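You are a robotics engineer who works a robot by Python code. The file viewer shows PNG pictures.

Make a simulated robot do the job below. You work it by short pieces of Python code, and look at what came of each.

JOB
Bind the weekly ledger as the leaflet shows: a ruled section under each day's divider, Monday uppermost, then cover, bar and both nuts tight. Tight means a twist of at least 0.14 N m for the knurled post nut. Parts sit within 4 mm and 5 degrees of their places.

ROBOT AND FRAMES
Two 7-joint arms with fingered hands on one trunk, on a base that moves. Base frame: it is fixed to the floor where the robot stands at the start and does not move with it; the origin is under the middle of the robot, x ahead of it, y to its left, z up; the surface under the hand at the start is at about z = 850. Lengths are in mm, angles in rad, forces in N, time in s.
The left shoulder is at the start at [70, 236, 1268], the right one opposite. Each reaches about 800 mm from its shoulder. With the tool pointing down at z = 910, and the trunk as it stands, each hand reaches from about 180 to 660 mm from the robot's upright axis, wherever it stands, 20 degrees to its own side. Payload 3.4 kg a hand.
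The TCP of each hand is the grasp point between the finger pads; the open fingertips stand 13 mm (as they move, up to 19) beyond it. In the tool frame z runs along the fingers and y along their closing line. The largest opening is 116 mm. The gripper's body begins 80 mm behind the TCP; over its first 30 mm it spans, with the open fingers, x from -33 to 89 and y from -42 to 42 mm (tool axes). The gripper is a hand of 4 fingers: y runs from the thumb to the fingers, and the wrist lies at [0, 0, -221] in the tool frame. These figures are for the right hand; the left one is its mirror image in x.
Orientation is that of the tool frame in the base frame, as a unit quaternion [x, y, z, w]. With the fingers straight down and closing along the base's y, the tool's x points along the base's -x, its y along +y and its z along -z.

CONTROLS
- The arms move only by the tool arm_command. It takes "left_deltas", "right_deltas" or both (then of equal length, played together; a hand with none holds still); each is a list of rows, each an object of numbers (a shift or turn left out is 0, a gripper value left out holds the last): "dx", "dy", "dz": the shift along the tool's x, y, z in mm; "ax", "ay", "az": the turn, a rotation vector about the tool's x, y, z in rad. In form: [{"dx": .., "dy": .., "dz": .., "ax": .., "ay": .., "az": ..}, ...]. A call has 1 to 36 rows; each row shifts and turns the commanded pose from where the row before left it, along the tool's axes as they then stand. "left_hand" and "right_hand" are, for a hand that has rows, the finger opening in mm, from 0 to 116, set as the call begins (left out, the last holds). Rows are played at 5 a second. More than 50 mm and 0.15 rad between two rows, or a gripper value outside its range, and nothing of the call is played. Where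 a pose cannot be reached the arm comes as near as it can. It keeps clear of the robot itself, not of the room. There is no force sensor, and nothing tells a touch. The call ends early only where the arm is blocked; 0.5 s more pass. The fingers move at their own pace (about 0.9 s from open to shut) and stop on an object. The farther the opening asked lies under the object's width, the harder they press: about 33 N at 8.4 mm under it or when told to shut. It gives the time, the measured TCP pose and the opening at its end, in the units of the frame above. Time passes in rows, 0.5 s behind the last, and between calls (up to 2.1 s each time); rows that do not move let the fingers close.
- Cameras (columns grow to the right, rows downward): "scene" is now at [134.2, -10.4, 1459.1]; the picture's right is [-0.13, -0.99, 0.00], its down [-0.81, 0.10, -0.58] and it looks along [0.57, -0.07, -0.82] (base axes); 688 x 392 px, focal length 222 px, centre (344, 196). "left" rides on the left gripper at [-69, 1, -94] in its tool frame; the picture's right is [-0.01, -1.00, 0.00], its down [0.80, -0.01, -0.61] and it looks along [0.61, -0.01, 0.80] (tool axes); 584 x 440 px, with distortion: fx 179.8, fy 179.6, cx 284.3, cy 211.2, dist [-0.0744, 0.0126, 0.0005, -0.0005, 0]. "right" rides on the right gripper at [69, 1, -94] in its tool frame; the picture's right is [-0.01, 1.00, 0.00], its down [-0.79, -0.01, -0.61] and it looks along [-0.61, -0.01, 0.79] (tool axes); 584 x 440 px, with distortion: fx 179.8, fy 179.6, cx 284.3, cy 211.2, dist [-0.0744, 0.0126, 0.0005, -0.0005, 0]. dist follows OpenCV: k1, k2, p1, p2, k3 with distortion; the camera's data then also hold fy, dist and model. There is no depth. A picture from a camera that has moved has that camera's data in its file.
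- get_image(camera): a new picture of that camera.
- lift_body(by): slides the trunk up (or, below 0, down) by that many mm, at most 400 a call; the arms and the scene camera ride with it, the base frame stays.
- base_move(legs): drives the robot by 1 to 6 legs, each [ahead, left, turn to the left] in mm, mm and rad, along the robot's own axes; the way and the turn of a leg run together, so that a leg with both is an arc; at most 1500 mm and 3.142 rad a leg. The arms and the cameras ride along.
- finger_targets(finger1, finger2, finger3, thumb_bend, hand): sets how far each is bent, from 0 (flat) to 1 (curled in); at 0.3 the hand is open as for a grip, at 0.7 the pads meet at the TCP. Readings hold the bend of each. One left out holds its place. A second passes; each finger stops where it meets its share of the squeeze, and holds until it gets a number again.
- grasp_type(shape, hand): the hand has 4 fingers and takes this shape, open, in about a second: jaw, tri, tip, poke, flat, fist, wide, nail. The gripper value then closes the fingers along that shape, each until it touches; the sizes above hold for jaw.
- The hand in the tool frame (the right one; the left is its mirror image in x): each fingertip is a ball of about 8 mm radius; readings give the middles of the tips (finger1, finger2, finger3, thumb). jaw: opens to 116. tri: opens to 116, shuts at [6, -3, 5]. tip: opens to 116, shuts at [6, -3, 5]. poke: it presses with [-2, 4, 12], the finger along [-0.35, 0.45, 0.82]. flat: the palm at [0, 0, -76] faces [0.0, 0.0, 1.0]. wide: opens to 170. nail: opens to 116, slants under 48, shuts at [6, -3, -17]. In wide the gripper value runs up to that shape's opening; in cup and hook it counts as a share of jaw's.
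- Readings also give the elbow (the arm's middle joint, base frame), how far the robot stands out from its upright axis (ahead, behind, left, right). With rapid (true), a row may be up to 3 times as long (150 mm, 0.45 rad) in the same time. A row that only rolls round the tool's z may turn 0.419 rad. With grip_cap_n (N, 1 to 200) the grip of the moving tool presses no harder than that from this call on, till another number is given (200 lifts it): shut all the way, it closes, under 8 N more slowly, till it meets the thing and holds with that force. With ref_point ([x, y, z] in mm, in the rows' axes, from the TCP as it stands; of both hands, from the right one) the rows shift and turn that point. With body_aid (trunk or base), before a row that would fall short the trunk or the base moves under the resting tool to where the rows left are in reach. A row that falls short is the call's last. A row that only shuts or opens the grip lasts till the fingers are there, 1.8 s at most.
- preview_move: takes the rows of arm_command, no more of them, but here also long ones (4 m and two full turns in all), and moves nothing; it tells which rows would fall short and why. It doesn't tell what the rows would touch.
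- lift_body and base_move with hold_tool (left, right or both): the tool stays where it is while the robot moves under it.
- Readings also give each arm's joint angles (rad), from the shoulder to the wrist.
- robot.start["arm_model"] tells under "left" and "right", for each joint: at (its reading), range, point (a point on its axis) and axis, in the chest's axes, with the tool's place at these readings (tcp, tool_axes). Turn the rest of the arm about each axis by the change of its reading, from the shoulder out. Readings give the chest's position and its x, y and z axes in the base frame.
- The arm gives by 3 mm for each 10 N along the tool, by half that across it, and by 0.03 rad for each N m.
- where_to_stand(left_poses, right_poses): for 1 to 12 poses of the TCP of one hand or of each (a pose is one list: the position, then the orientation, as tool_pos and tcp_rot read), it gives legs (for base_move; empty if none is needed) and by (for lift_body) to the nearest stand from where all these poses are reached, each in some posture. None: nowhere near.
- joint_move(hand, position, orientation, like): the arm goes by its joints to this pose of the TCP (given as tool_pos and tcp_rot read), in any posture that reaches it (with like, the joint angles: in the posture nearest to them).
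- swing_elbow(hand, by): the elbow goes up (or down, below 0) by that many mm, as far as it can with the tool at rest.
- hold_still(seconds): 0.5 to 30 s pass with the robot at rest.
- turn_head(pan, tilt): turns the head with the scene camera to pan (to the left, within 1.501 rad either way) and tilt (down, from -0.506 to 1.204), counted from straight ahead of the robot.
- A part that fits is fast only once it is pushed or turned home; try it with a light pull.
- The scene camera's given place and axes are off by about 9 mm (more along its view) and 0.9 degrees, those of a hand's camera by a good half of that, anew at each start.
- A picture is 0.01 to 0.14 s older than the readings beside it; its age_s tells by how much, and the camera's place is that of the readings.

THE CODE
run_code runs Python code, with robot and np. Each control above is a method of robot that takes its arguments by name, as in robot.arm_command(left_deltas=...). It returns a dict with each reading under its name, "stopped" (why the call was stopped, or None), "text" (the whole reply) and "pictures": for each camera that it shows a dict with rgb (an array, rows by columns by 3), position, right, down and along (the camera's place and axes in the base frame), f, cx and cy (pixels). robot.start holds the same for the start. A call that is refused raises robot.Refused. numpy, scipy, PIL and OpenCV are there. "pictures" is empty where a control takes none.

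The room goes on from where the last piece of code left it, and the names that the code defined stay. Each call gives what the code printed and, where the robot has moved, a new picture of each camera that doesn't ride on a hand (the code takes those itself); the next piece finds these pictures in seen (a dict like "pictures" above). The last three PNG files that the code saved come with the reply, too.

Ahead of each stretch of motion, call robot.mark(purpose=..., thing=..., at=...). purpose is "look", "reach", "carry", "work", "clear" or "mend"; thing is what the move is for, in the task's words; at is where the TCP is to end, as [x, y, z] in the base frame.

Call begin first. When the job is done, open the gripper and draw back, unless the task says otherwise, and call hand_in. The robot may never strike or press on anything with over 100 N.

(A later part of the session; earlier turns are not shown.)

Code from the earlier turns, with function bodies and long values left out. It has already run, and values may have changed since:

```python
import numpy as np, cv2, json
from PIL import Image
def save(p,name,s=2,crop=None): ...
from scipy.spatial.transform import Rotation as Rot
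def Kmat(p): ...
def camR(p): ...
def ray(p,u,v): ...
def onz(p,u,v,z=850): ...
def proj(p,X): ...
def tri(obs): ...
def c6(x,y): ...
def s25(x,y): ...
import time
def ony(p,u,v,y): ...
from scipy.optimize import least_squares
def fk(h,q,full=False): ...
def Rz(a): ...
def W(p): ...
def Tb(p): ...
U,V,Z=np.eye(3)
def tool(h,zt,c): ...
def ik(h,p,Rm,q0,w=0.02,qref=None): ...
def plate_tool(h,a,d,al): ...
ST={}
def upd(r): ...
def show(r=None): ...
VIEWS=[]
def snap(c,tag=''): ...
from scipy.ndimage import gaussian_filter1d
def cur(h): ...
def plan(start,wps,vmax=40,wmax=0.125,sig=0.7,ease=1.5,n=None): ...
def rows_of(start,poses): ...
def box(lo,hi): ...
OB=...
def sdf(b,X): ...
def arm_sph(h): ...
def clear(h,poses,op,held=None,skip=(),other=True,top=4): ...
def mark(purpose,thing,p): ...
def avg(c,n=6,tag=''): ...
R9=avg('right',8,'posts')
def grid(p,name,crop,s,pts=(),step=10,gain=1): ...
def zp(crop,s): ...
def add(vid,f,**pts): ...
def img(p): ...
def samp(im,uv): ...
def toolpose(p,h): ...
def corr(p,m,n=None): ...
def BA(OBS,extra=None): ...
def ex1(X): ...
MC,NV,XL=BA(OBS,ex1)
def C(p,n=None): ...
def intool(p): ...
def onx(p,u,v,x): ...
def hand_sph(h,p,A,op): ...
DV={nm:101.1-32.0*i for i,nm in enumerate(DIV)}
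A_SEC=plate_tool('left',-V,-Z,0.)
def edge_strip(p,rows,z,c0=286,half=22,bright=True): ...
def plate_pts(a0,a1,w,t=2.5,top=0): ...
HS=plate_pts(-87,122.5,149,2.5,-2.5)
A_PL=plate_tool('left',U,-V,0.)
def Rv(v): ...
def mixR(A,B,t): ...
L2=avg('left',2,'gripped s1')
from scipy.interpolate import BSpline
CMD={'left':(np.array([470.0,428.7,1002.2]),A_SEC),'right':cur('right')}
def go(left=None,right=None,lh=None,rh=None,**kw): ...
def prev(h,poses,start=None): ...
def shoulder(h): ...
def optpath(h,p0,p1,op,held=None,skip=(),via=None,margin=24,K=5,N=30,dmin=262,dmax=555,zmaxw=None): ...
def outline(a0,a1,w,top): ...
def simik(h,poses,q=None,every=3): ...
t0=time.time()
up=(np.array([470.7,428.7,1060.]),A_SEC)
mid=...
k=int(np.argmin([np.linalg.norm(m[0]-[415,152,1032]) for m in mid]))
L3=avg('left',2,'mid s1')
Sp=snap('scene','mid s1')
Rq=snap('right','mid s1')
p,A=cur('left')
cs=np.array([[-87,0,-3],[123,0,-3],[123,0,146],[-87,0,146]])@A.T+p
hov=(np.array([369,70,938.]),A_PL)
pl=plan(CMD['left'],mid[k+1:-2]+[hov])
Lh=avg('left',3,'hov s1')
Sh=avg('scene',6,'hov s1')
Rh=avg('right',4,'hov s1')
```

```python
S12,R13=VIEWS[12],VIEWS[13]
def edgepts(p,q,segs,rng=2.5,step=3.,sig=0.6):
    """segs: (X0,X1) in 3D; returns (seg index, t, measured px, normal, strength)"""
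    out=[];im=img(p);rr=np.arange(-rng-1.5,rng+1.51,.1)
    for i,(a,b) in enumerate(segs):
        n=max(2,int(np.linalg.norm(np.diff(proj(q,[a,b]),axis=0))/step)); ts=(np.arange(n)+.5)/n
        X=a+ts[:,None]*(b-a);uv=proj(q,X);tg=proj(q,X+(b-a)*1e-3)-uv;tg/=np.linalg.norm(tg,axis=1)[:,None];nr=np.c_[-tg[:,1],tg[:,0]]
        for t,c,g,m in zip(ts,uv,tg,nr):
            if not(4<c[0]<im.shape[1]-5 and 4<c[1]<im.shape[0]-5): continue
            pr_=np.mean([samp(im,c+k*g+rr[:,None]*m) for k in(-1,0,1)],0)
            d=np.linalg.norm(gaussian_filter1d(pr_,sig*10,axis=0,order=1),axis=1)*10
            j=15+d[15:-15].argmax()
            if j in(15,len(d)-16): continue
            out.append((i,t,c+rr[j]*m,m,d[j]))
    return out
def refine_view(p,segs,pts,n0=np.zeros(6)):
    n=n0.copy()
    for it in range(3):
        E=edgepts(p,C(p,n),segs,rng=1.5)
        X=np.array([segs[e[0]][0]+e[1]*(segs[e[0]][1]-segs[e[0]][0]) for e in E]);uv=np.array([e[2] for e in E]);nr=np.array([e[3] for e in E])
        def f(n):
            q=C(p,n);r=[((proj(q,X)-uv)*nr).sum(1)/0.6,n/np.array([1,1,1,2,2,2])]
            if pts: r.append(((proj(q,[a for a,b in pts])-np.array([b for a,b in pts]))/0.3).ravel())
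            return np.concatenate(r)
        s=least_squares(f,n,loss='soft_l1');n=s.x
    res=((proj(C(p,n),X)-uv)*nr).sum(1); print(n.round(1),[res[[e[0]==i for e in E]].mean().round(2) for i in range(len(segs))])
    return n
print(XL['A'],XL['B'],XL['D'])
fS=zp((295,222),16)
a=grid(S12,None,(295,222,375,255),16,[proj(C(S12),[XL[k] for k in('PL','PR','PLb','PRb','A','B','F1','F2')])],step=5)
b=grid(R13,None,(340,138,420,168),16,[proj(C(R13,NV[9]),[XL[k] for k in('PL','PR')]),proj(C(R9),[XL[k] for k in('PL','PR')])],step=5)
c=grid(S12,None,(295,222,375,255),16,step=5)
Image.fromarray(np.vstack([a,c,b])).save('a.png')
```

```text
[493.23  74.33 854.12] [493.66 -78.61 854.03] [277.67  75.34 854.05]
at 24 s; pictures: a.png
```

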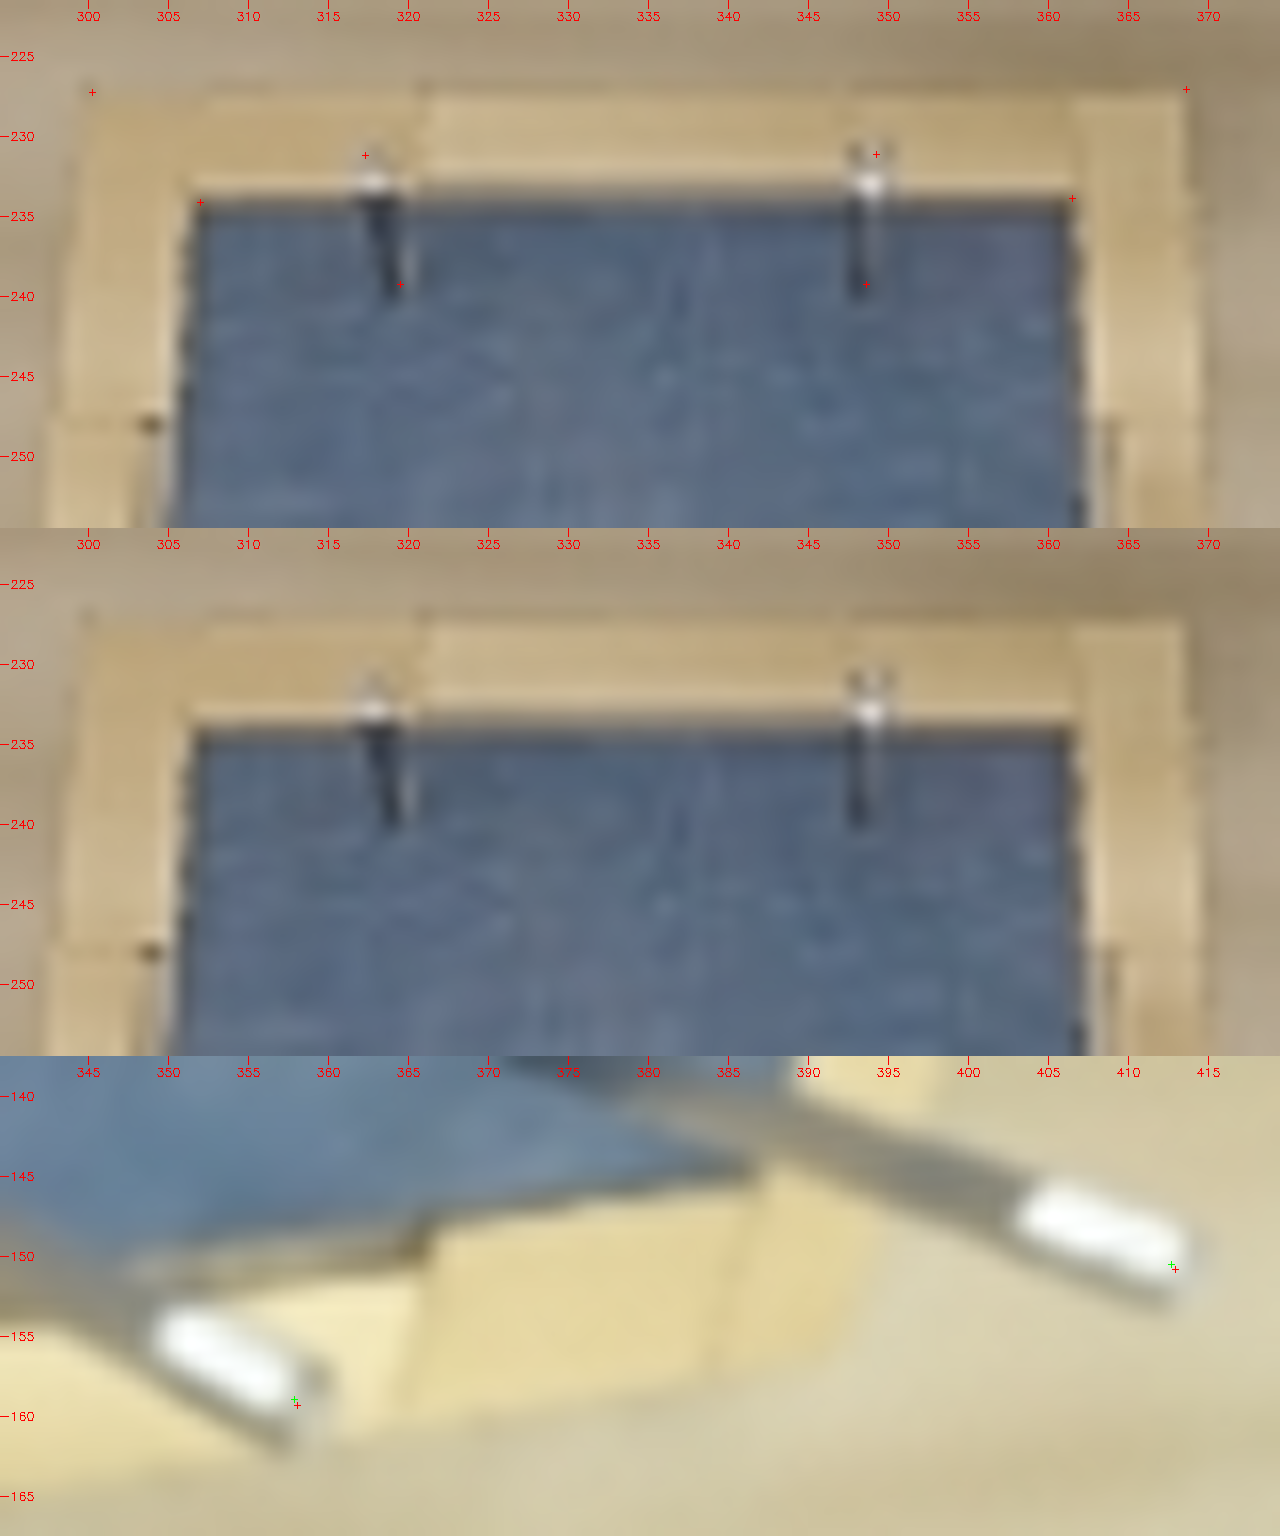

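```python
POST=np.array([[478.2,38.0,917.5],[478.1,-42.0,917.5]])
Cc=XL['B']+XL['D']-XL['A']
segs=[(XL['A']+[-3,0,0],XL['D']+[30,0,0]),(XL['B']+[-3,0,0],Cc+[30,0,0]),(XL['A']+[0,-45,0],XL['B']+[0,45,0])]
NV[12]=refine_view(S12,segs,[(POST[0],(317.6,231.2)),(POST[1],(348.95,231.1))])
REF={'scene':(S12,C(S12)),'right':(R9,C(R9))}
PATCH={'scene':[(404,261,9),(279,158,9),(228,124,8),(369,231,6),(371,304,7),(404,128,10),(448,232,7),(538,232,8),(116,120,8),(144,118,7)],
       'right':[(177,86,24),(236,165,10),(282,166,7),(284,123,10),(90,214,14),(146,188,10),(283,30,14)]}
def gray(p): return cv2.cvtColor(img(p),cv2.COLOR_RGB2GRAY)
def register(p,verbose=False):
    ref,qr=REF[p['cam']];g0,g1=gray(ref),gray(p);a=[];b=[]
    for u,v,r in PATCH[p['cam']]:
        T=np.ascontiguousarray(g0[v-r:v+r+1,u-r:u+r+1]);m=6
        res=cv2.matchTemplate(np.ascontiguousarray(g1[v-r-m:v+r+1+m,u-r-m:u+r+1+m]),T,cv2.TM_CCOEFF_NORMED);_,mx,_,loc=cv2.minMaxLoc(res)
        if mx<0.8: continue
        M=np.array([[1,0,u-r-m+loc[0]],[0,1,v-r-m+loc[1]]],np.float32)
        try: cc,M=cv2.findTransformECC(T,g1,M,cv2.MOTION_TRANSLATION,(3,40,1e-4),None,3)
        except cv2.error: continue
        if cc>0.9: a.append(onz(qr,u,v,860));b.append(M[:,2]+r)
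        if verbose: print((u,v),round(cc,3),M[:,2]+r-[u,v])
    a=np.array(a);b=np.array(b)
    def mk(n):
        q=dict(qr);Rm=Rot.from_rotvec(n[3:]/1000).as_matrix()@camR(qr);q['position']=qr['position']+n[:3];q['right'],q['down'],q['along']=Rm.T;return q
    s=least_squares(lambda n:np.r_[((proj(mk(n),a)-b)/0.12).ravel(),n/np.array([1,1,1,1,1,1.])],np.zeros(6),loss='cauchy')
    q=mk(s.x);q['reg']=(len(a),s.x.round(1));return q
def blob(p,c,r):
    im=img(p);u,v=int(round(c[0])),int(round(c[1]));R2=int(r+4)
    yy,xx=np.mgrid[v-R2:v+R2+1,u-R2:u+R2+1];pt=im[v-R2:v+R2+1,u-R2:u+R2+1]
    for it in range(4):
        d=np.hypot(xx-c[0],yy-c[1]);bg=np.median(pt[(d>r+.8)&(d<r+2.2)],0);df=np.linalg.norm(pt-bg,axis=2)
        lo=np.median(df[(d>r+.8)&(d<r+2.2)])*1.5;hi=np.percentile(df[d<r*0.6],35)
        w=np.clip((df-lo)/max(hi-lo,5),0,1)*(d<r+.8)
        c=np.array([(w*xx).sum(),(w*yy).sum()])/max(w.sum(),1e-6)
    return c,w.sum()
SPEC={'sec':dict(W=149.,L=210.,e=14.5,t=5.),'div':dict(W=149.,L=208.,e=14.5,t=1.2),'cover':dict(W=153.,L=216.,e=15.2,t=2.5)}
def fitplate(kind,ps,x0,views=None,name='a.png',verbose=True):
    """x: mid of the holes on the top face (3), rotation vector in deg (3), W, e"""
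    sp=SPEC[kind];qs=views or [register(p) for p in ps]
    x=np.r_[x0,sp['W'],sp['e']]
    def tf(x,Y): return np.asarray(Y,float)@Rv(x[3:6]).T+x[:3]
    def lsegs(x,cam):
        w,e=x[6]/2,x[7]
        S_=[((e,w-4,0),(e,-w+4,0)),((e-4,w,0),(-70,w,0)),((e-4,-w,-sp['t'] if cam=='right' else 0),(-150,-w,-sp['t'] if cam=='right' else 0))]
        return np.array(S_,float)
    HO=np.array([[0,40,0],[0,-40,0.]])
    for it,rng in enumerate((7,4,2,1.5,1.5)):
        data=[]
        for p,q in zip(ps,qs):
            sg=lsegs(x,p['cam']);rg=rng if p['cam']=='right' else max(1.5,rng*.5)
            E=edgepts(p,q,[(tf(x,a),tf(x,b)) for a,b in sg],rng=rg if it else rg,step=3 if p['cam']=='right' else 1.5)
            H=[blob(p,c,r) for c,r in zip(proj(q,tf(x,HO)),(4.6,5.2) if p['cam']=='right' else (2.2,2.2))] if it>=2 else None
            data.append((p,q,np.array([e[0] for e in E]),np.array([e[1] for e in E]),np.array([e[2] for e in E]),np.array([e[3] for e in E]),H))
        def f(x,parts=False):
            out=[]
            for p,q,si,t,uv,nr,H in data:
                sg=lsegs(x,p['cam']);Y=sg[si,0]+t[:,None]*(sg[si,1]-sg[si,0]);r=((proj(q,tf(x,Y))-uv)*nr).sum(1)
                hr=(proj(q,tf(x,HO))-np.array([h[0] for h in H])) if H else np.zeros((2,2))
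                if parts: out.append((p['cam'],[round(float(np.median(r[si==i])),2) if (si==i).any() else None for i in range(3)],hr.round(2).tolist(),[round(h[1],1) for h in H]))
                else: out+= [r/(1.2 if p['cam']=='right' else 0.6),hr.ravel()/(0.15 if p['cam']=='right' else 0.25)]
            if parts: return out
            return np.concatenate(out+[[(x[6]-sp['W'])/.7,(x[7]-sp['e'])/.5],(x[3:6]-x0[3:6])/4])
        x=least_squares(f,x,loss='cauchy' if it else 'soft_l1').x
    Hs=tf(x,HO)
    if verbose:
        print('fit',x.round(2),[q['reg'] for q in qs if 'reg' in q]);[print('  ',o) for o in f(x,True)]
        print('  hole - post tip: L',(Hs[0]-POST[0]).round(2),'R',(Hs[1]-POST[1]).round(2))
    ims=[];t=np.linspace(0,6.28,40)
    for p,q,si,_,uv,nr,H in data:
        ring=np.vstack([tf(x,h+4*np.c_[np.cos(t),np.sin(t),0*t]) for h in HO]);ol=np.vstack([tf(x,np.linspace(a,b,40)) for a,b in lsegs(x,p['cam'])])
        ims.append(grid(p,None,*(((320,100,480,190),6) if p['cam']=='right' else ((284,212,380,266),10)),[proj(q,ring),proj(q,ol),proj(q,POST)],step=0))
    if name: Image.fromarray(np.vstack(ims)).save(name)
    return x
register(Rh,True);register(Sh,True)
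x=fitplate('sec',[Rh,Sh],np.array([478,-1,933,3,0,0.]))
```

```text
[ 0.1  0.  -2.2  0.4  0.6 -0.7] [np.float64(-0.19), np.float64(0.22), np.float64(0.32)]
(177, 86) 0.991 [0.68 0.25]
(236, 165) 0.983 [0.58 0.23]
(282, 166) 0.936 [0.54 2.04]
(284, 123) 0.963 [0.4 0.6]
(90, 214) 0.998 [0.59 0.43]
(146, 188) 0.982 [0.42 0.42]
(283, 30) 0.976 [0.89 1.77]
(404, 261) 0.971 [-0.18  0.1 ]
(279, 158) 0.998 [-0.17  0.03]
(228, 124) 0.996 [-0.15  0.07]
(369, 231) 0.868 [-6.39 -1.71]
(404, 128) 0.992 [-0.26  0.02]
(448, 232) 0.997 [-0.26 -0.01]
(538, 232) 0.999 [-0.07 -0.02]
(116, 120) 0.996 [0.01 0.06]
(144, 118) 0.997 [0.05 0.05]
fit [474.53  -0.78 934.58   4.27   0.29  -0.98 147.95  12.96] [(7, array([-0.2, -0.5, -0.6, -0.1, -0.1,  0.1])), (8, array([-0.1, -0.9, -0. ,  0.4, -0.2,  0.1]))]
   ('right', [0.3, -0.1, 0.0], [[0.01, 0.04], [0.07, -0.05]], [np.float32(29.1), np.float32(42.7)])
   ('scene', [-0.3, 0.0, -0.0], [[-0.03, -0.36], [0.05, -0.7]], [np.float32(7.1), np.float32(7.9)])
  hole - post tip: L [-2.98  1.1  20.06] R [-4.26  1.33 14.1 ]
at 24 s; pictures: a.png
```

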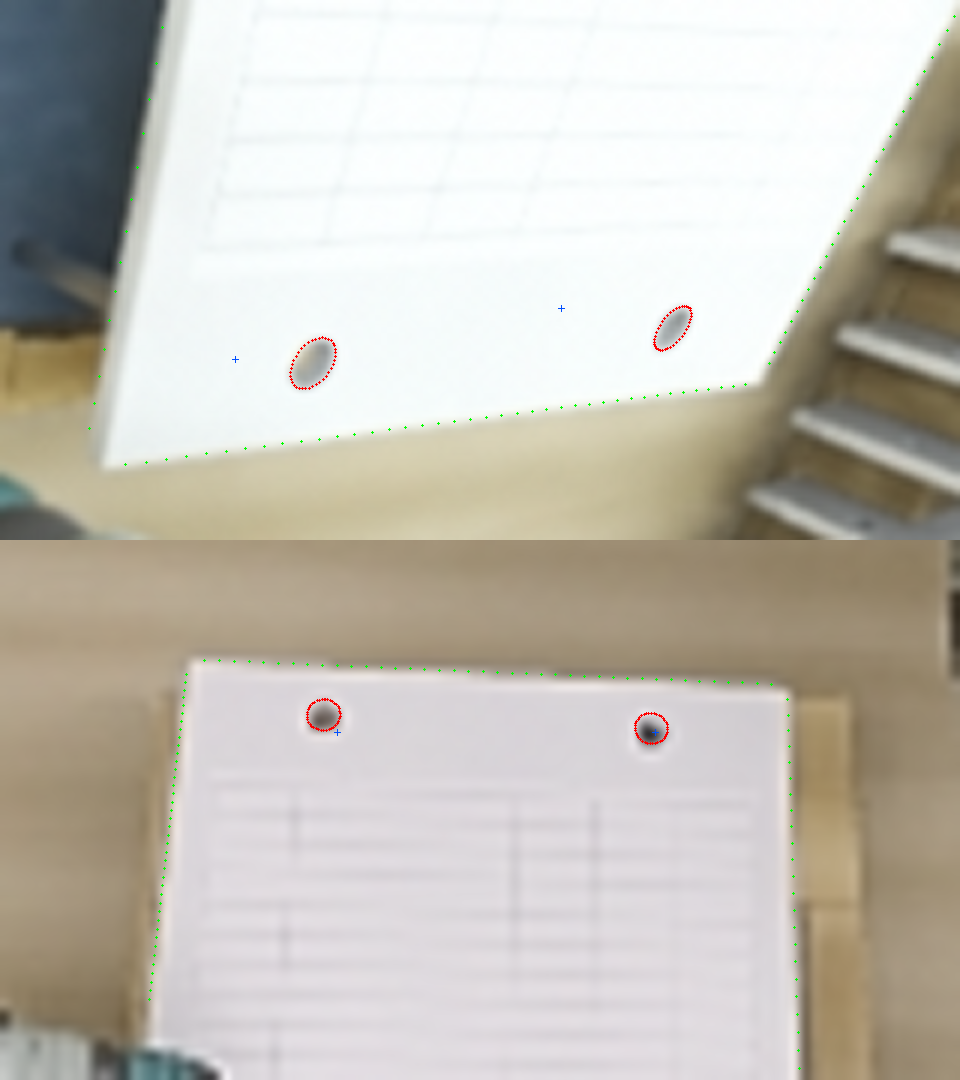

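```python
SPEC['sec'].update(W=148.,e=13.);SPEC['div'].update(W=148.,e=13.,L=210.)
PM=POST.mean(0); YAW0=np.degrees(np.arctan2(-(POST[0]-POST[1])[0],80.))
def target(x,z,roll,pitch,base=None,dv=0,du=0):
    """tool pose that brings the mid of the holes (top face) over the posts at height z"""
    p,A=base or CMD['left']; D=Rv([roll,pitch,YAW0])@Rv(x[3:6]).T
    return np.array([PM[0]+du,PM[1]+dv,z])+D@(p-x[:3]),D@A
T1=target(x,927,2,2.5); print(T1[0],T1[0]-221*T1[1][:,2])
go(left=plan(CMD['left'],[T1+(6,)]))
Sh=avg('scene',6,'al s1'); Rh=avg('right',4,'al s1')
x=fitplate('sec',[Rh,Sh],np.r_[PM[:2],927,2,2.5,0.])
```

```text
[371.56  67.1  931.74] [367.55 287.89 923.13]
left err [-0.5  0.8 -0. ] [ 0.34 -0.   -0.29] open 3.4 q [0.541, 1.232, -1.744, 1.913, 0.105, 0.922, 0.349] elb [ 282.  455. 1167.]
rows 3 t 24.7 stopped None chest z 1268.7
fit [478.72  -1.66 926.69   2.33   2.51  -0.1  147.89  13.  ] [(7, array([-0.2, -0.4, -0.6, -0.1, -0.1,  0.2])), (8, array([ 0.1, -0.9,  0. ,  0.3, -0.2,  0.3]))]
   ('right', [0.3, -0.0, 0.0], [[0.0, 0.08], [0.01, -0.13]], [np.float32(27.9), np.float32(39.5)])
   ('scene', [-0.2, -0.0, -0.1], [[-0.05, -0.34], [-0.0, -0.64]], [np.float32(5.4), np.float32(6.7)])
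  hole - post tip: L [ 0.63  0.31 10.82] R [0.51 0.37 7.57]
at 25 s; pictures: scene, a.png
```

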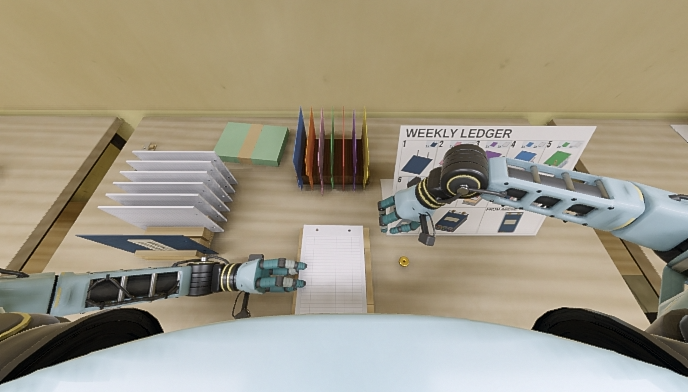

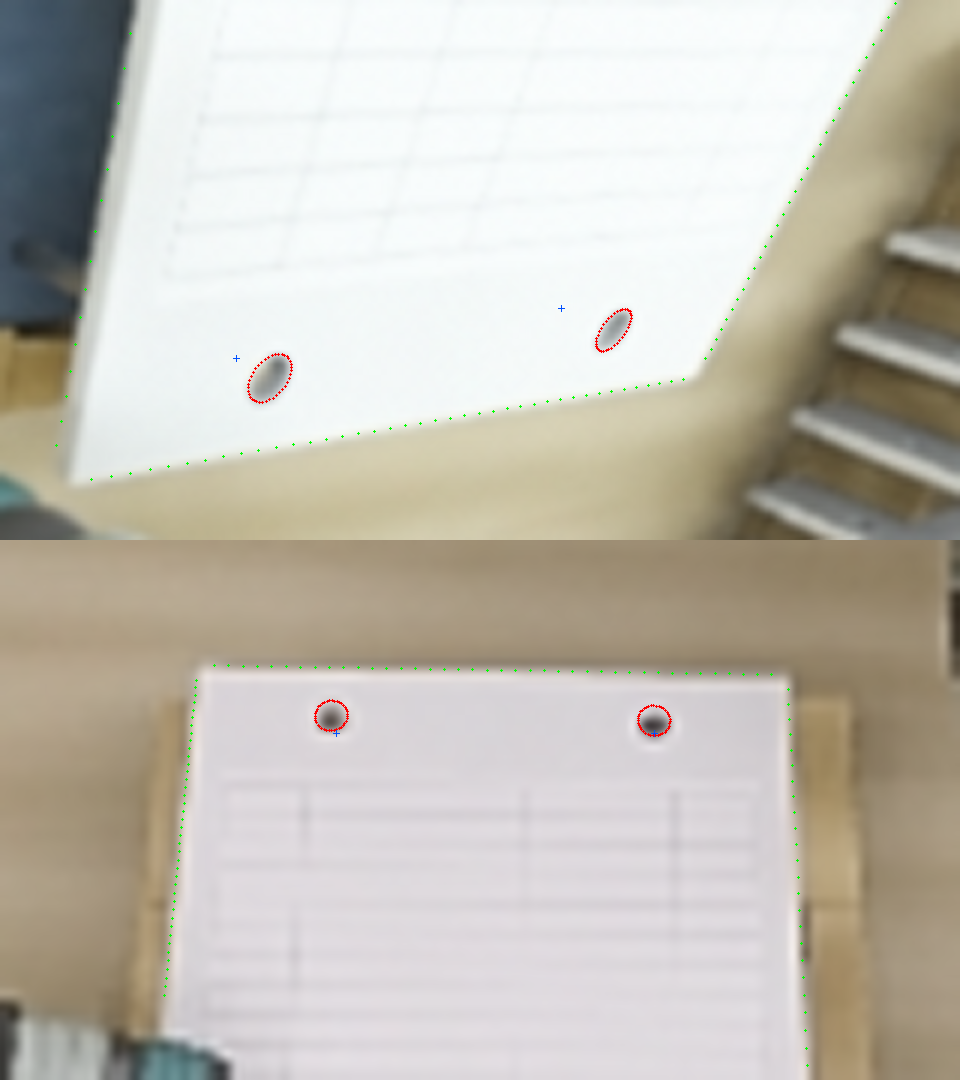

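```python
T2=(CMD['left'][0]+[-0.3,-0.25,-17.7],CMD['left'][1]); print(clear('left',[T2],5))
go(left=plan(CMD['left'],[T2+(5,)]))
Sh=avg('scene',4,'on s1'); Rh=avg('right',4,'on s1'); Lh=avg('left',2,'on s1')
x=fitplate('sec',[Rh,Sh],np.r_[PM[:2],909,2,2.5,0.])
grid(Lh,'b.png',(190,0,584,330),3,step=20)
```

```text
[(('hand', 'frame'), (6.1, 0)), (('hand', 'table'), (9.4, 0)), (('hand', 'srack'), (24.6, 0)), (('hand', 'cover'), (26.4, 0))]
left err [-1.2 -0.3  0.9] [-0.07 -0.   -0.19] open 3.4 q [0.517, 1.178, -1.742, 1.834, 0.115, 0.955, 0.328] elb [ 284.  450. 1154.]
rows 6 t 26.2 stopped None chest z 1268.7
fit [479.32  -1.94 910.62   1.99   2.37  -0.21 147.97  11.93] [(6, array([-0.5, -0.4, -0.1,  0. ,  0. ,  1.3])), (8, array([ 0.1, -0.9,  0.1,  0.2, -0.2,  0.3]))]
   ('right', [0.2, 0.0, 0.0], [[-2.11, -0.01], [-2.3, -0.46]], [np.float32(48.9), np.float32(79.2)])
   ('scene', [-0.1, 0.1, -0.0], [[0.16, -0.63], [-0.13, -0.28]], [np.float32(7.2), np.float32(8.0)])
  hole - post tip: L [ 1.29  0.03 -5.49] R [ 1.04  0.08 -8.27]
at 26 s; pictures: scene, a.png, b.png
```

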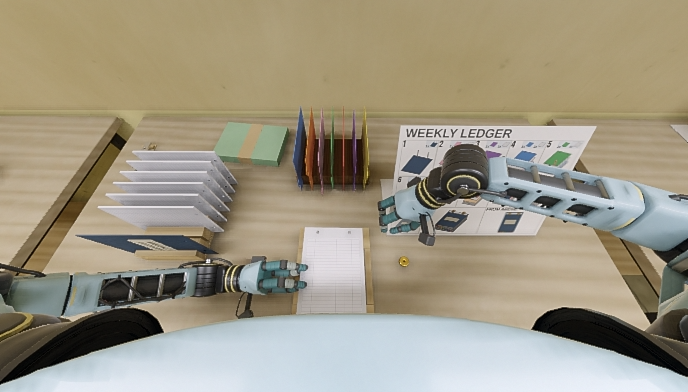

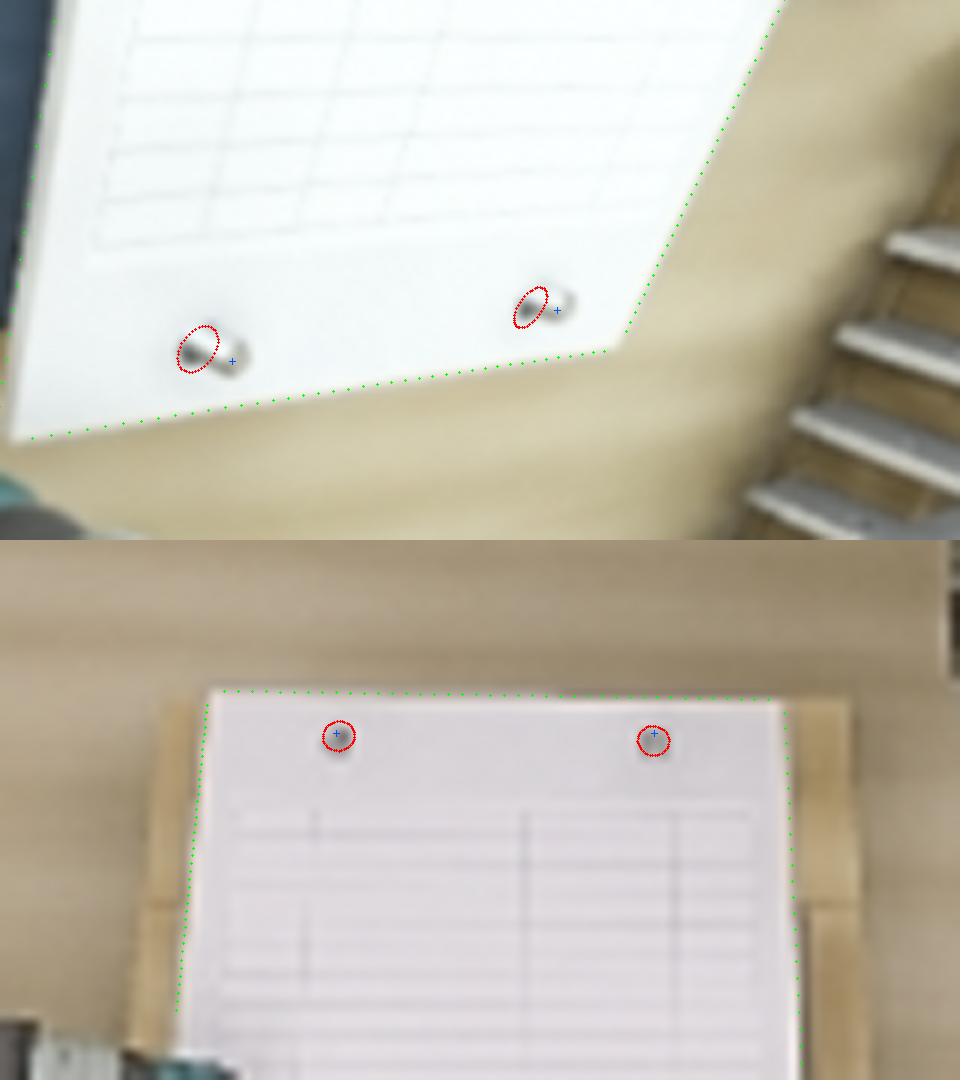

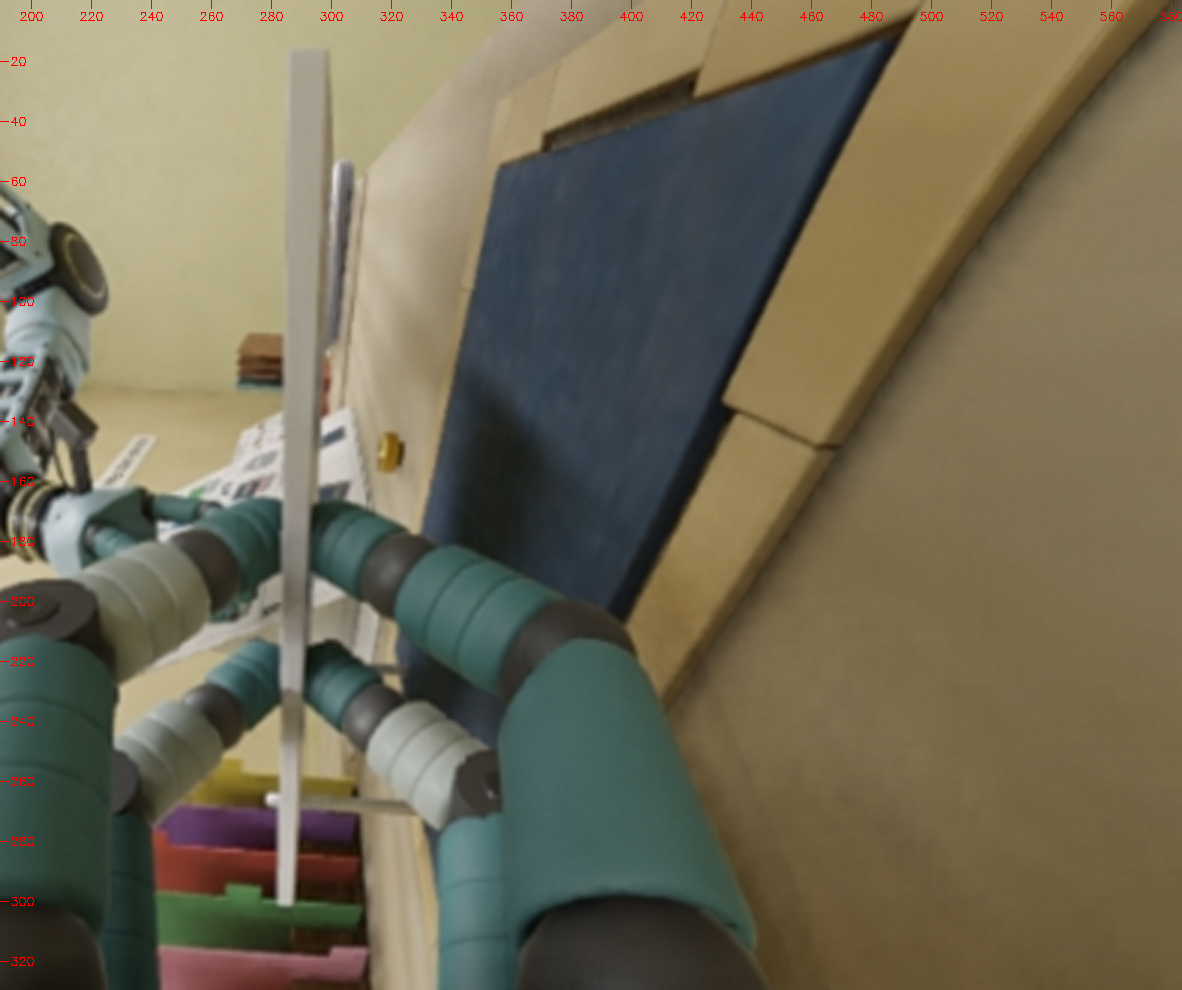

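```python
p,A=CMD['left']
rel=[(p+[0,1,0],A),(p+[-2,13,1],A),(p+[-6,24,4],A)]
print(clear('left',rel,12))
mark('clear','first ruled section',rel[-1][0])
go(left=rel,lh=12)
Sh=snap('scene','rel s1'); Rh=snap('right','rel s1'); Lh=snap('left','rel s1')
grid(Lh,'b.png',(190,0,584,330),3,step=20);grid(Rh,'a.png',(240,0,520,200),4,step=20)
```

```text
[(('hand', 'frame'), (4.2, 0)), (('hand', 'table'), (7.6, 0)), (('hand', 'srack'), (17.8, 2)), (('hand', 'cover'), (26.2, 0))]
left err [-1.3  0.6 -0.8] [ 0.09  0.03 -0.2 ] open 11.4 q [0.51, 1.243, -1.745, 1.836, 0.099, 1.014, 0.328] elb [ 276.  456. 1166.]
rows 3 t 28.0 stopped None chest z 1268.7
at 28 s; pictures: scene, b.png, a.png
```

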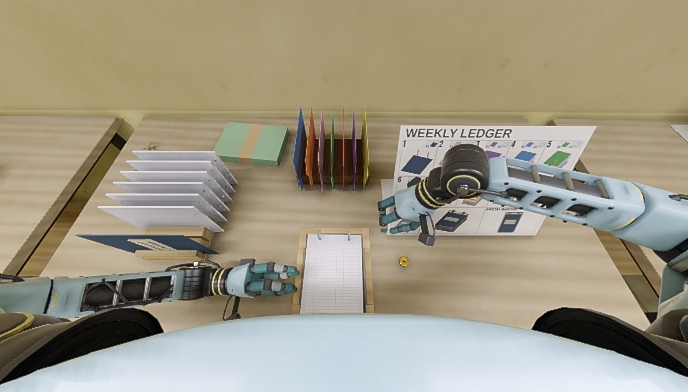

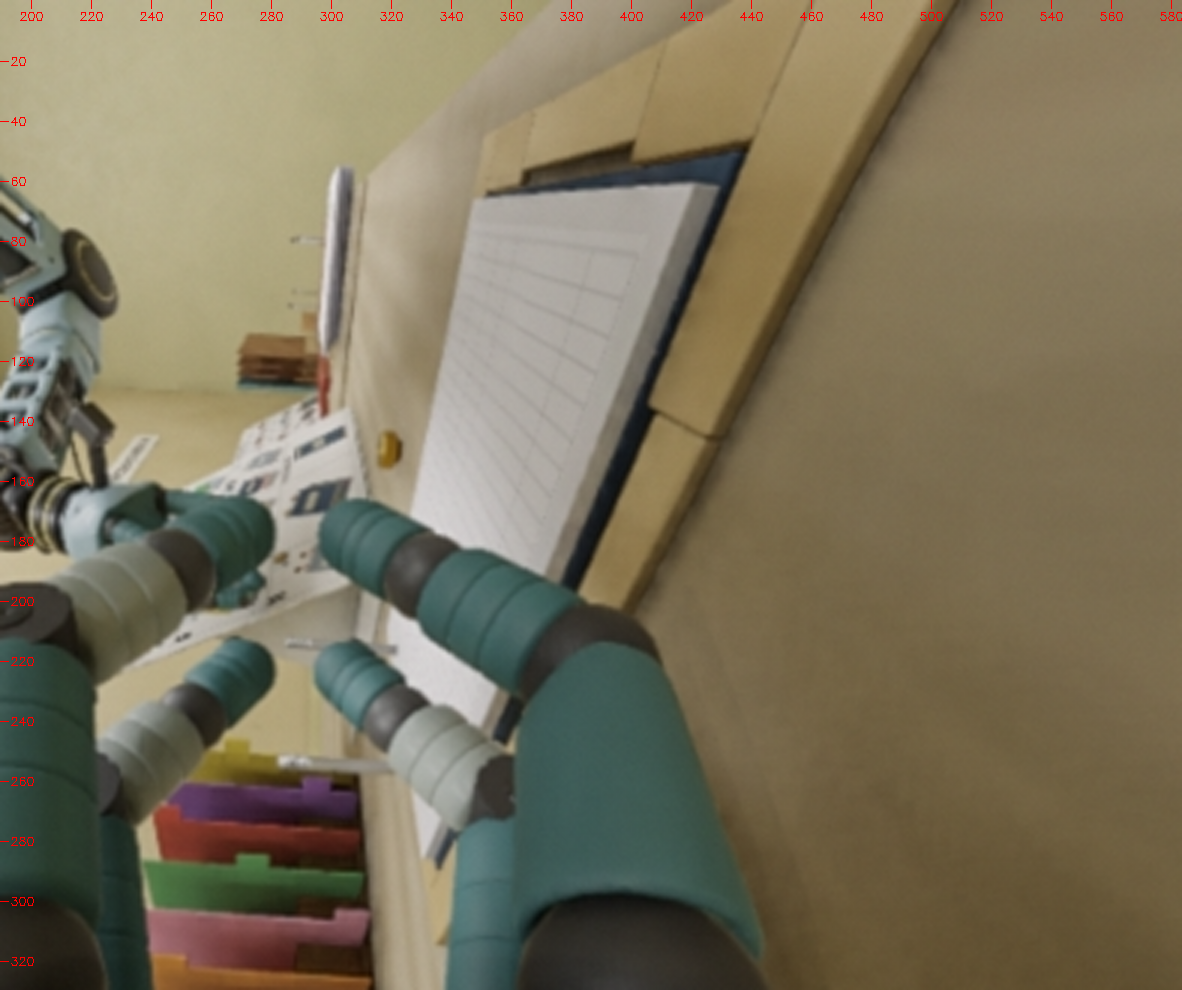

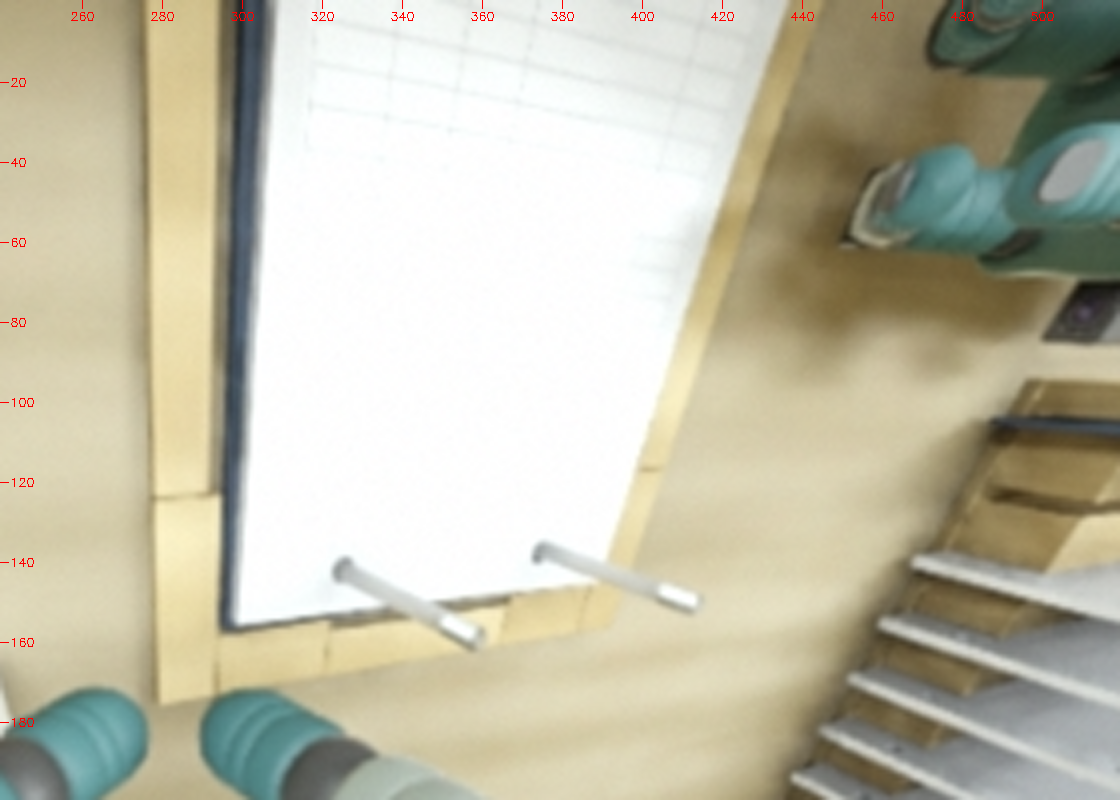

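```python
del OB['s1']; OB['cover']=box((430,303,856),(440.8,520,1010.7))
def setstack(z): OB['stack']=box((277,-79,850),(494,76,z))
setstack(859)
AD=np.radians(8); A_DIV=plate_tool('left',U,-Z,AD); UG=725.
pre=(np.array([UG,DV['pink'],1030.]),A_DIV)
mid=optpath('left',CMD['left'],(pre[0]+[-8,0,14],A_DIV),8,via=[((480,110,1030),mixR(A_PL,A_DIV,.45))],margin=28)
pl=plan(CMD['left'],mid+[pre+(14,)]); print(len(pl),clear('left',pl[1:],8,top=6)); simik('left',pl,every=2); print(prev('left',pl))
```

```text
16 [(('hand', 'pink'), (12.7, 14)), (('hand', 'orange'), (18.0, 14)), (('hand', 'green'), (18.0, 14)), (('hand', 'cover'), (25.0, 2)), (('hand', 'table'), (35.0, 0)), (('hand', 'frame'), (35.9, 0))]
0 [367.  88. 922.] [ 0.03 -1.    0.  ] [ 0.52  1.27 -1.74  1.88  0.1   0.95  0.34] 0.0 0.0 [ 272.  460. 1172.] [359. 309. 922.]
2 [383.  71. 947.] [ 0.11 -0.97 -0.21] [ 0.59  1.43 -1.71  2.19  0.05  0.57  0.42] 0.0 0.0 [ 256.  474. 1212.] [358. 286. 994.]
4 [426.  58. 972.] [ 0.15 -0.89 -0.44] [ 0.94  1.47 -1.81  2.38 -0.62  0.26  1.26] 0.0 0.0 [ 262.  477. 1231.] [ 393.  255. 1068.]
6 [489.  52. 998.] [ 0.14 -0.76 -0.64] [ 1.28  1.34 -1.79  2.38 -1.52  0.47  2.43] 0.0 0.0 [ 307.  467. 1237.] [ 457.  220. 1140.]
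8 [ 549.   48. 1027.] [ 0.14 -0.58 -0.8 ] [ 1.48  1.1  -1.71  2.24 -1.58  0.81  2.7 ] 0.0 0.0 [ 371.  438. 1253.] [ 518.  175. 1206.]
10 [ 609.   43. 1048.] [ 0.14 -0.37 -0.92] [ 1.62  0.82 -1.69  1.98 -1.54  1.08  2.74] 0.0 0.0 [ 429.  388. 1277.] [ 578.  124. 1251.]
12 [ 678.   40. 1049.] [ 0.14 -0.13 -0.98] [ 1.68  0.52 -1.73  1.58 -1.53  1.29  2.64] 0.0 0.0 [ 473.  318. 1293.] [ 647.   69. 1266.]
14 [ 722.   37. 1034.] [ 0.14 -0.   -0.99] [ 1.66  0.31 -1.77  1.27 -1.55  1.35  2.53] 0.0 0.0 [ 490.  265. 1289.] [ 691.   38. 1253.]
15 [ 725.   37. 1030.] [ 0.14  0.   -0.99] [ 1.65  0.3  -1.77  1.25 -1.55  1.35  2.52] 0.0 0.0 [ 491.  261. 1287.] [ 694.   37. 1249.]
every row is in reach
at 28 s; pictures: scene
```

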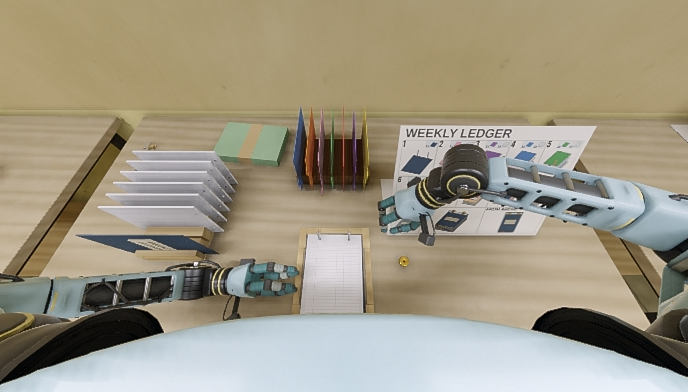

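```python
def elbow_of(h,w):
    sh=shoulder(h);d=w-sh;D=np.linalg.norm(d,axis=1,keepdims=True);n=d/D;a=(275**2-305**2+D*D)/(2*D);r=np.sqrt(np.maximum(275**2-a*a,1))
    e=np.array([70,260 if h=='left' else -260,0.]);e=e-n*(n@e)[:,None];e/=np.linalg.norm(e,axis=1,keepdims=True)
    return sh+n*a+e*r
def optpath(h,p0,p1,op,held=None,skip=(),via=None,margin=24,K=5,N=30,dmin=262,dmax=555,zmaxw=None,q6min=0.6):
    k=3;nc=K+2;kn=np.r_[[0]*k,np.linspace(0,1,nc-k+1),[1]*k];t=np.linspace(0,1,N)
    B=BSpline.design_matrix(np.clip(t,0,1-1e-9),kn,k).toarray(); gre=np.array([kn[i+1:i+k+1].mean() for i in range(nc)])
    rv=Rot.from_matrix(p1[1]@p0[1].T).as_rotvec()
    e0=np.r_[p0[0],0,0,0];e1=np.r_[p1[0],rv*300]
    Cp=e0+gre[:,None]*(e1-e0)
    if via is not None:
        vs=np.array([e0]+[np.r_[v[0],Rot.from_matrix(v[1]@p0[1].T).as_rotvec()*300] for v in via]+[e1])
        Cp=np.stack([np.interp(gre,np.linspace(0,1,len(vs)),vs[:,j]) for j in range(6)],1)
    X0,r0=hand_sph(h,np.zeros(3),np.eye(3),op); keep=np.r_[np.arange(8),[8+10*i+j for i in range(4) for j in(0,4,8)]];X0,r0=X0[keep],r0[keep]
    if held is not None: X0=np.r_[X0,held];r0=np.r_[r0,np.zeros(len(held))]
    OX,Or=arm_sph('right' if h=='left' else 'left'); kk=np.r_[keep,np.arange(48,len(OX))];OX,Or=OX[kk],Or[kk]; sh=shoulder(h)
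    obs=[b for n_,b in OB.items() if n_ not in skip]
    def ev(x):
        Y=B@np.r_[[e0],x.reshape(K,6),[e1]]; return Y,Rot.from_rotvec(Y[:,3:]/300).as_matrix()@p0[1]
    def dists(Y,As):
        Xw=(np.einsum('nij,mj->nmi',As,X0)+Y[:,None,:3]);Xf=Xw.reshape(-1,3)
        D=[(sdf(b,Xf).reshape(len(Y),-1)-r0).min(1) for b in obs]
        d2=np.sqrt(np.maximum((Xf**2).sum(1)[:,None]-2*Xf@OX.T+(OX**2).sum(1),0))-Or
        D.append((d2.min(1).reshape(len(Y),-1)-r0).min(1)-10)
        return np.array(D).T
    Y,As=ev(Cp[1:-1].ravel()); D=dists(Y,As)
    mg=np.minimum(margin,np.minimum(D[0][None]+t[:,None]*150,D[-1][None]+(1-t[:,None])*150))
    def f(x):
        Y,As=ev(x);D=dists(Y,As);w=Y[:,:3]-221*As[:,:,2];ds=np.linalg.norm(w-sh,axis=1)
        fa=w-elbow_of(h,w);q6=np.arccos(np.clip((fa*As[:,:,2]).sum(1)/np.linalg.norm(fa,axis=1),-1,1))
        return np.r_[(np.diff(Y,axis=0)/10).ravel(),(np.diff(w,axis=0)/25).ravel(),(np.diff(Y,2,axis=0)/4).ravel(),np.maximum(mg-D,0).ravel()/1.2,np.maximum(dmin-ds,0)/3,np.maximum(ds-dmax,0)/3,np.maximum(w[:,2]-(zmaxw or 1310),0)/6,np.maximum(q6min-q6,0)/0.04]
    s=least_squares(f,Cp[1:-1].ravel(),max_nfev=30,diff_step=None,x_scale=30)
    Y,As=ev(s.x); return [(y[:3],A) for y,A in zip(Y,As)][1:]
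print(elbow_of('left',np.array([[367,288,923.],[471,428,1223],[445,338,1145]])))
mid=optpath('left',CMD['left'],(pre[0]+[-8,0,14],A_DIV),8,via=[((510,110,1030),mixR(A_PL,A_DIV,.4))],margin=28)
pl=plan(CMD['left'],mid+[pre+(14,)]); print(len(pl),clear('left',pl[1:],8,top=6)); simik('left',pl,every=2); print(prev('left',pl))
```

```text
[[ 319.07  447.93 1178.25]
 [ 179.14  477.27 1296.57]
 [ 231.14  478.66 1310.84]]
16 [(('hand', 'pink'), (12.7, 14)), (('hand', 'orange'), (18.0, 14)), (('hand', 'green'), (18.0, 14)), (('hand', 'cover'), (24.2, 1)), (('hand', 'blue'), (30.8, 8)), (('hand', 'red'), (43.6, 14))]
0 [365.  92. 926.] [ 0.03 -1.    0.  ] [ 0.53  1.29 -1.74  1.89  0.09  0.96  0.35] 0.0 0.0 [ 270.  462. 1177.] [359. 314. 926.]
2 [376. 102. 971.] [ 0.07 -0.97 -0.23] [ 0.61  1.58 -1.68  2.24 -0.08  0.68  0.59] 0.0 0.0 [ 235.  481. 1245.] [ 361.  318. 1021.]
4 [ 423.  106. 1006.] [ 0.06 -0.89 -0.45] [ 0.68  1.67 -1.41  2.39 -0.57  0.55  1.31] 0.0 0.0 [ 226.  482. 1271.] [ 409.  303. 1106.]
6 [ 492.   98. 1026.] [ 0.05 -0.76 -0.65] [ 0.89  1.46 -1.25  2.32 -1.15  0.75  2.1 ] 0.0 0.0 [ 273.  476. 1240.] [ 482.  265. 1171.]
8 [ 557.   82. 1041.] [ 0.06 -0.58 -0.81] [ 1.12  1.15 -1.25  2.16 -1.45  1.06  2.49] 0.0 0.0 [ 350.  445. 1218.] [ 543.  209. 1221.]
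10 [ 619.   64. 1049.] [ 0.1  -0.36 -0.93] [ 1.31  0.83 -1.32  1.91 -1.61  1.31  2.62] 0.0 0.0 [ 421.  391. 1224.] [ 597.  144. 1255.]
12 [ 682.   46. 1048.] [ 0.12 -0.13 -0.98] [ 1.44  0.52 -1.42  1.55 -1.72  1.48  2.6 ] 0.0 0.0 [ 472.  318. 1242.] [ 655.   75. 1266.]
14 [ 722.   37. 1034.] [ 0.14 -0.   -0.99] [ 1.48  0.32 -1.48  1.27 -1.78  1.51  2.51] 0.0 0.0 [ 490.  267. 1247.] [ 691.   38. 1253.]
15 [ 725.   37. 1030.] [ 0.14  0.   -0.99] [ 1.47  0.31 -1.49  1.25 -1.79  1.51  2.5 ] 0.0 0.0 [ 490.  264. 1246.] [ 694.   37. 1249.]
every row is in reach
at 28 s; pictures: scene
```

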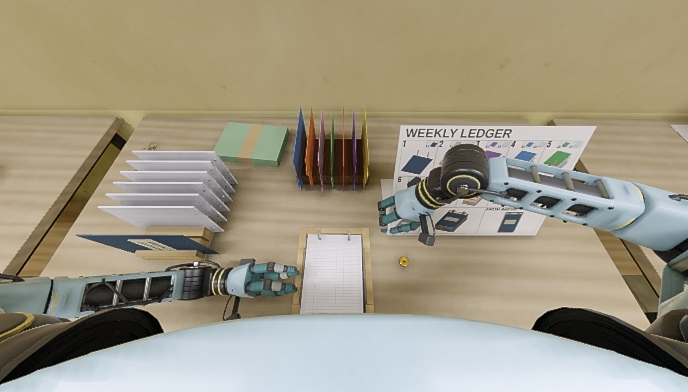

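```python
mark('reach','Sunday divider (pink)',pre[0]-[0,0,29])
go(left=pl,lh=8)
Lp=avg('left',3,'pre pink')
q=C(Lp)
ln=np.vstack([np.linspace((633.5,DV[k],1005.3),(841.5,DV[k],1005.3),40) for k in('orange','pink','green')])
grid(Lp,'a.png',(170,0,410,320),4,[proj(q,ln)],step=20)
```

```text
left err [-1.2 -1.  -0.5] [ 0.12 -0.03  0.02] open 7.2 q [1.433, 0.325, -1.419, 1.292, -1.841, 1.555, 2.52] elb [ 491.  267. 1232.]
rows 16 t 32.6 stopped None chest z 1268.4
at 33 s; pictures: scene, a.png
```

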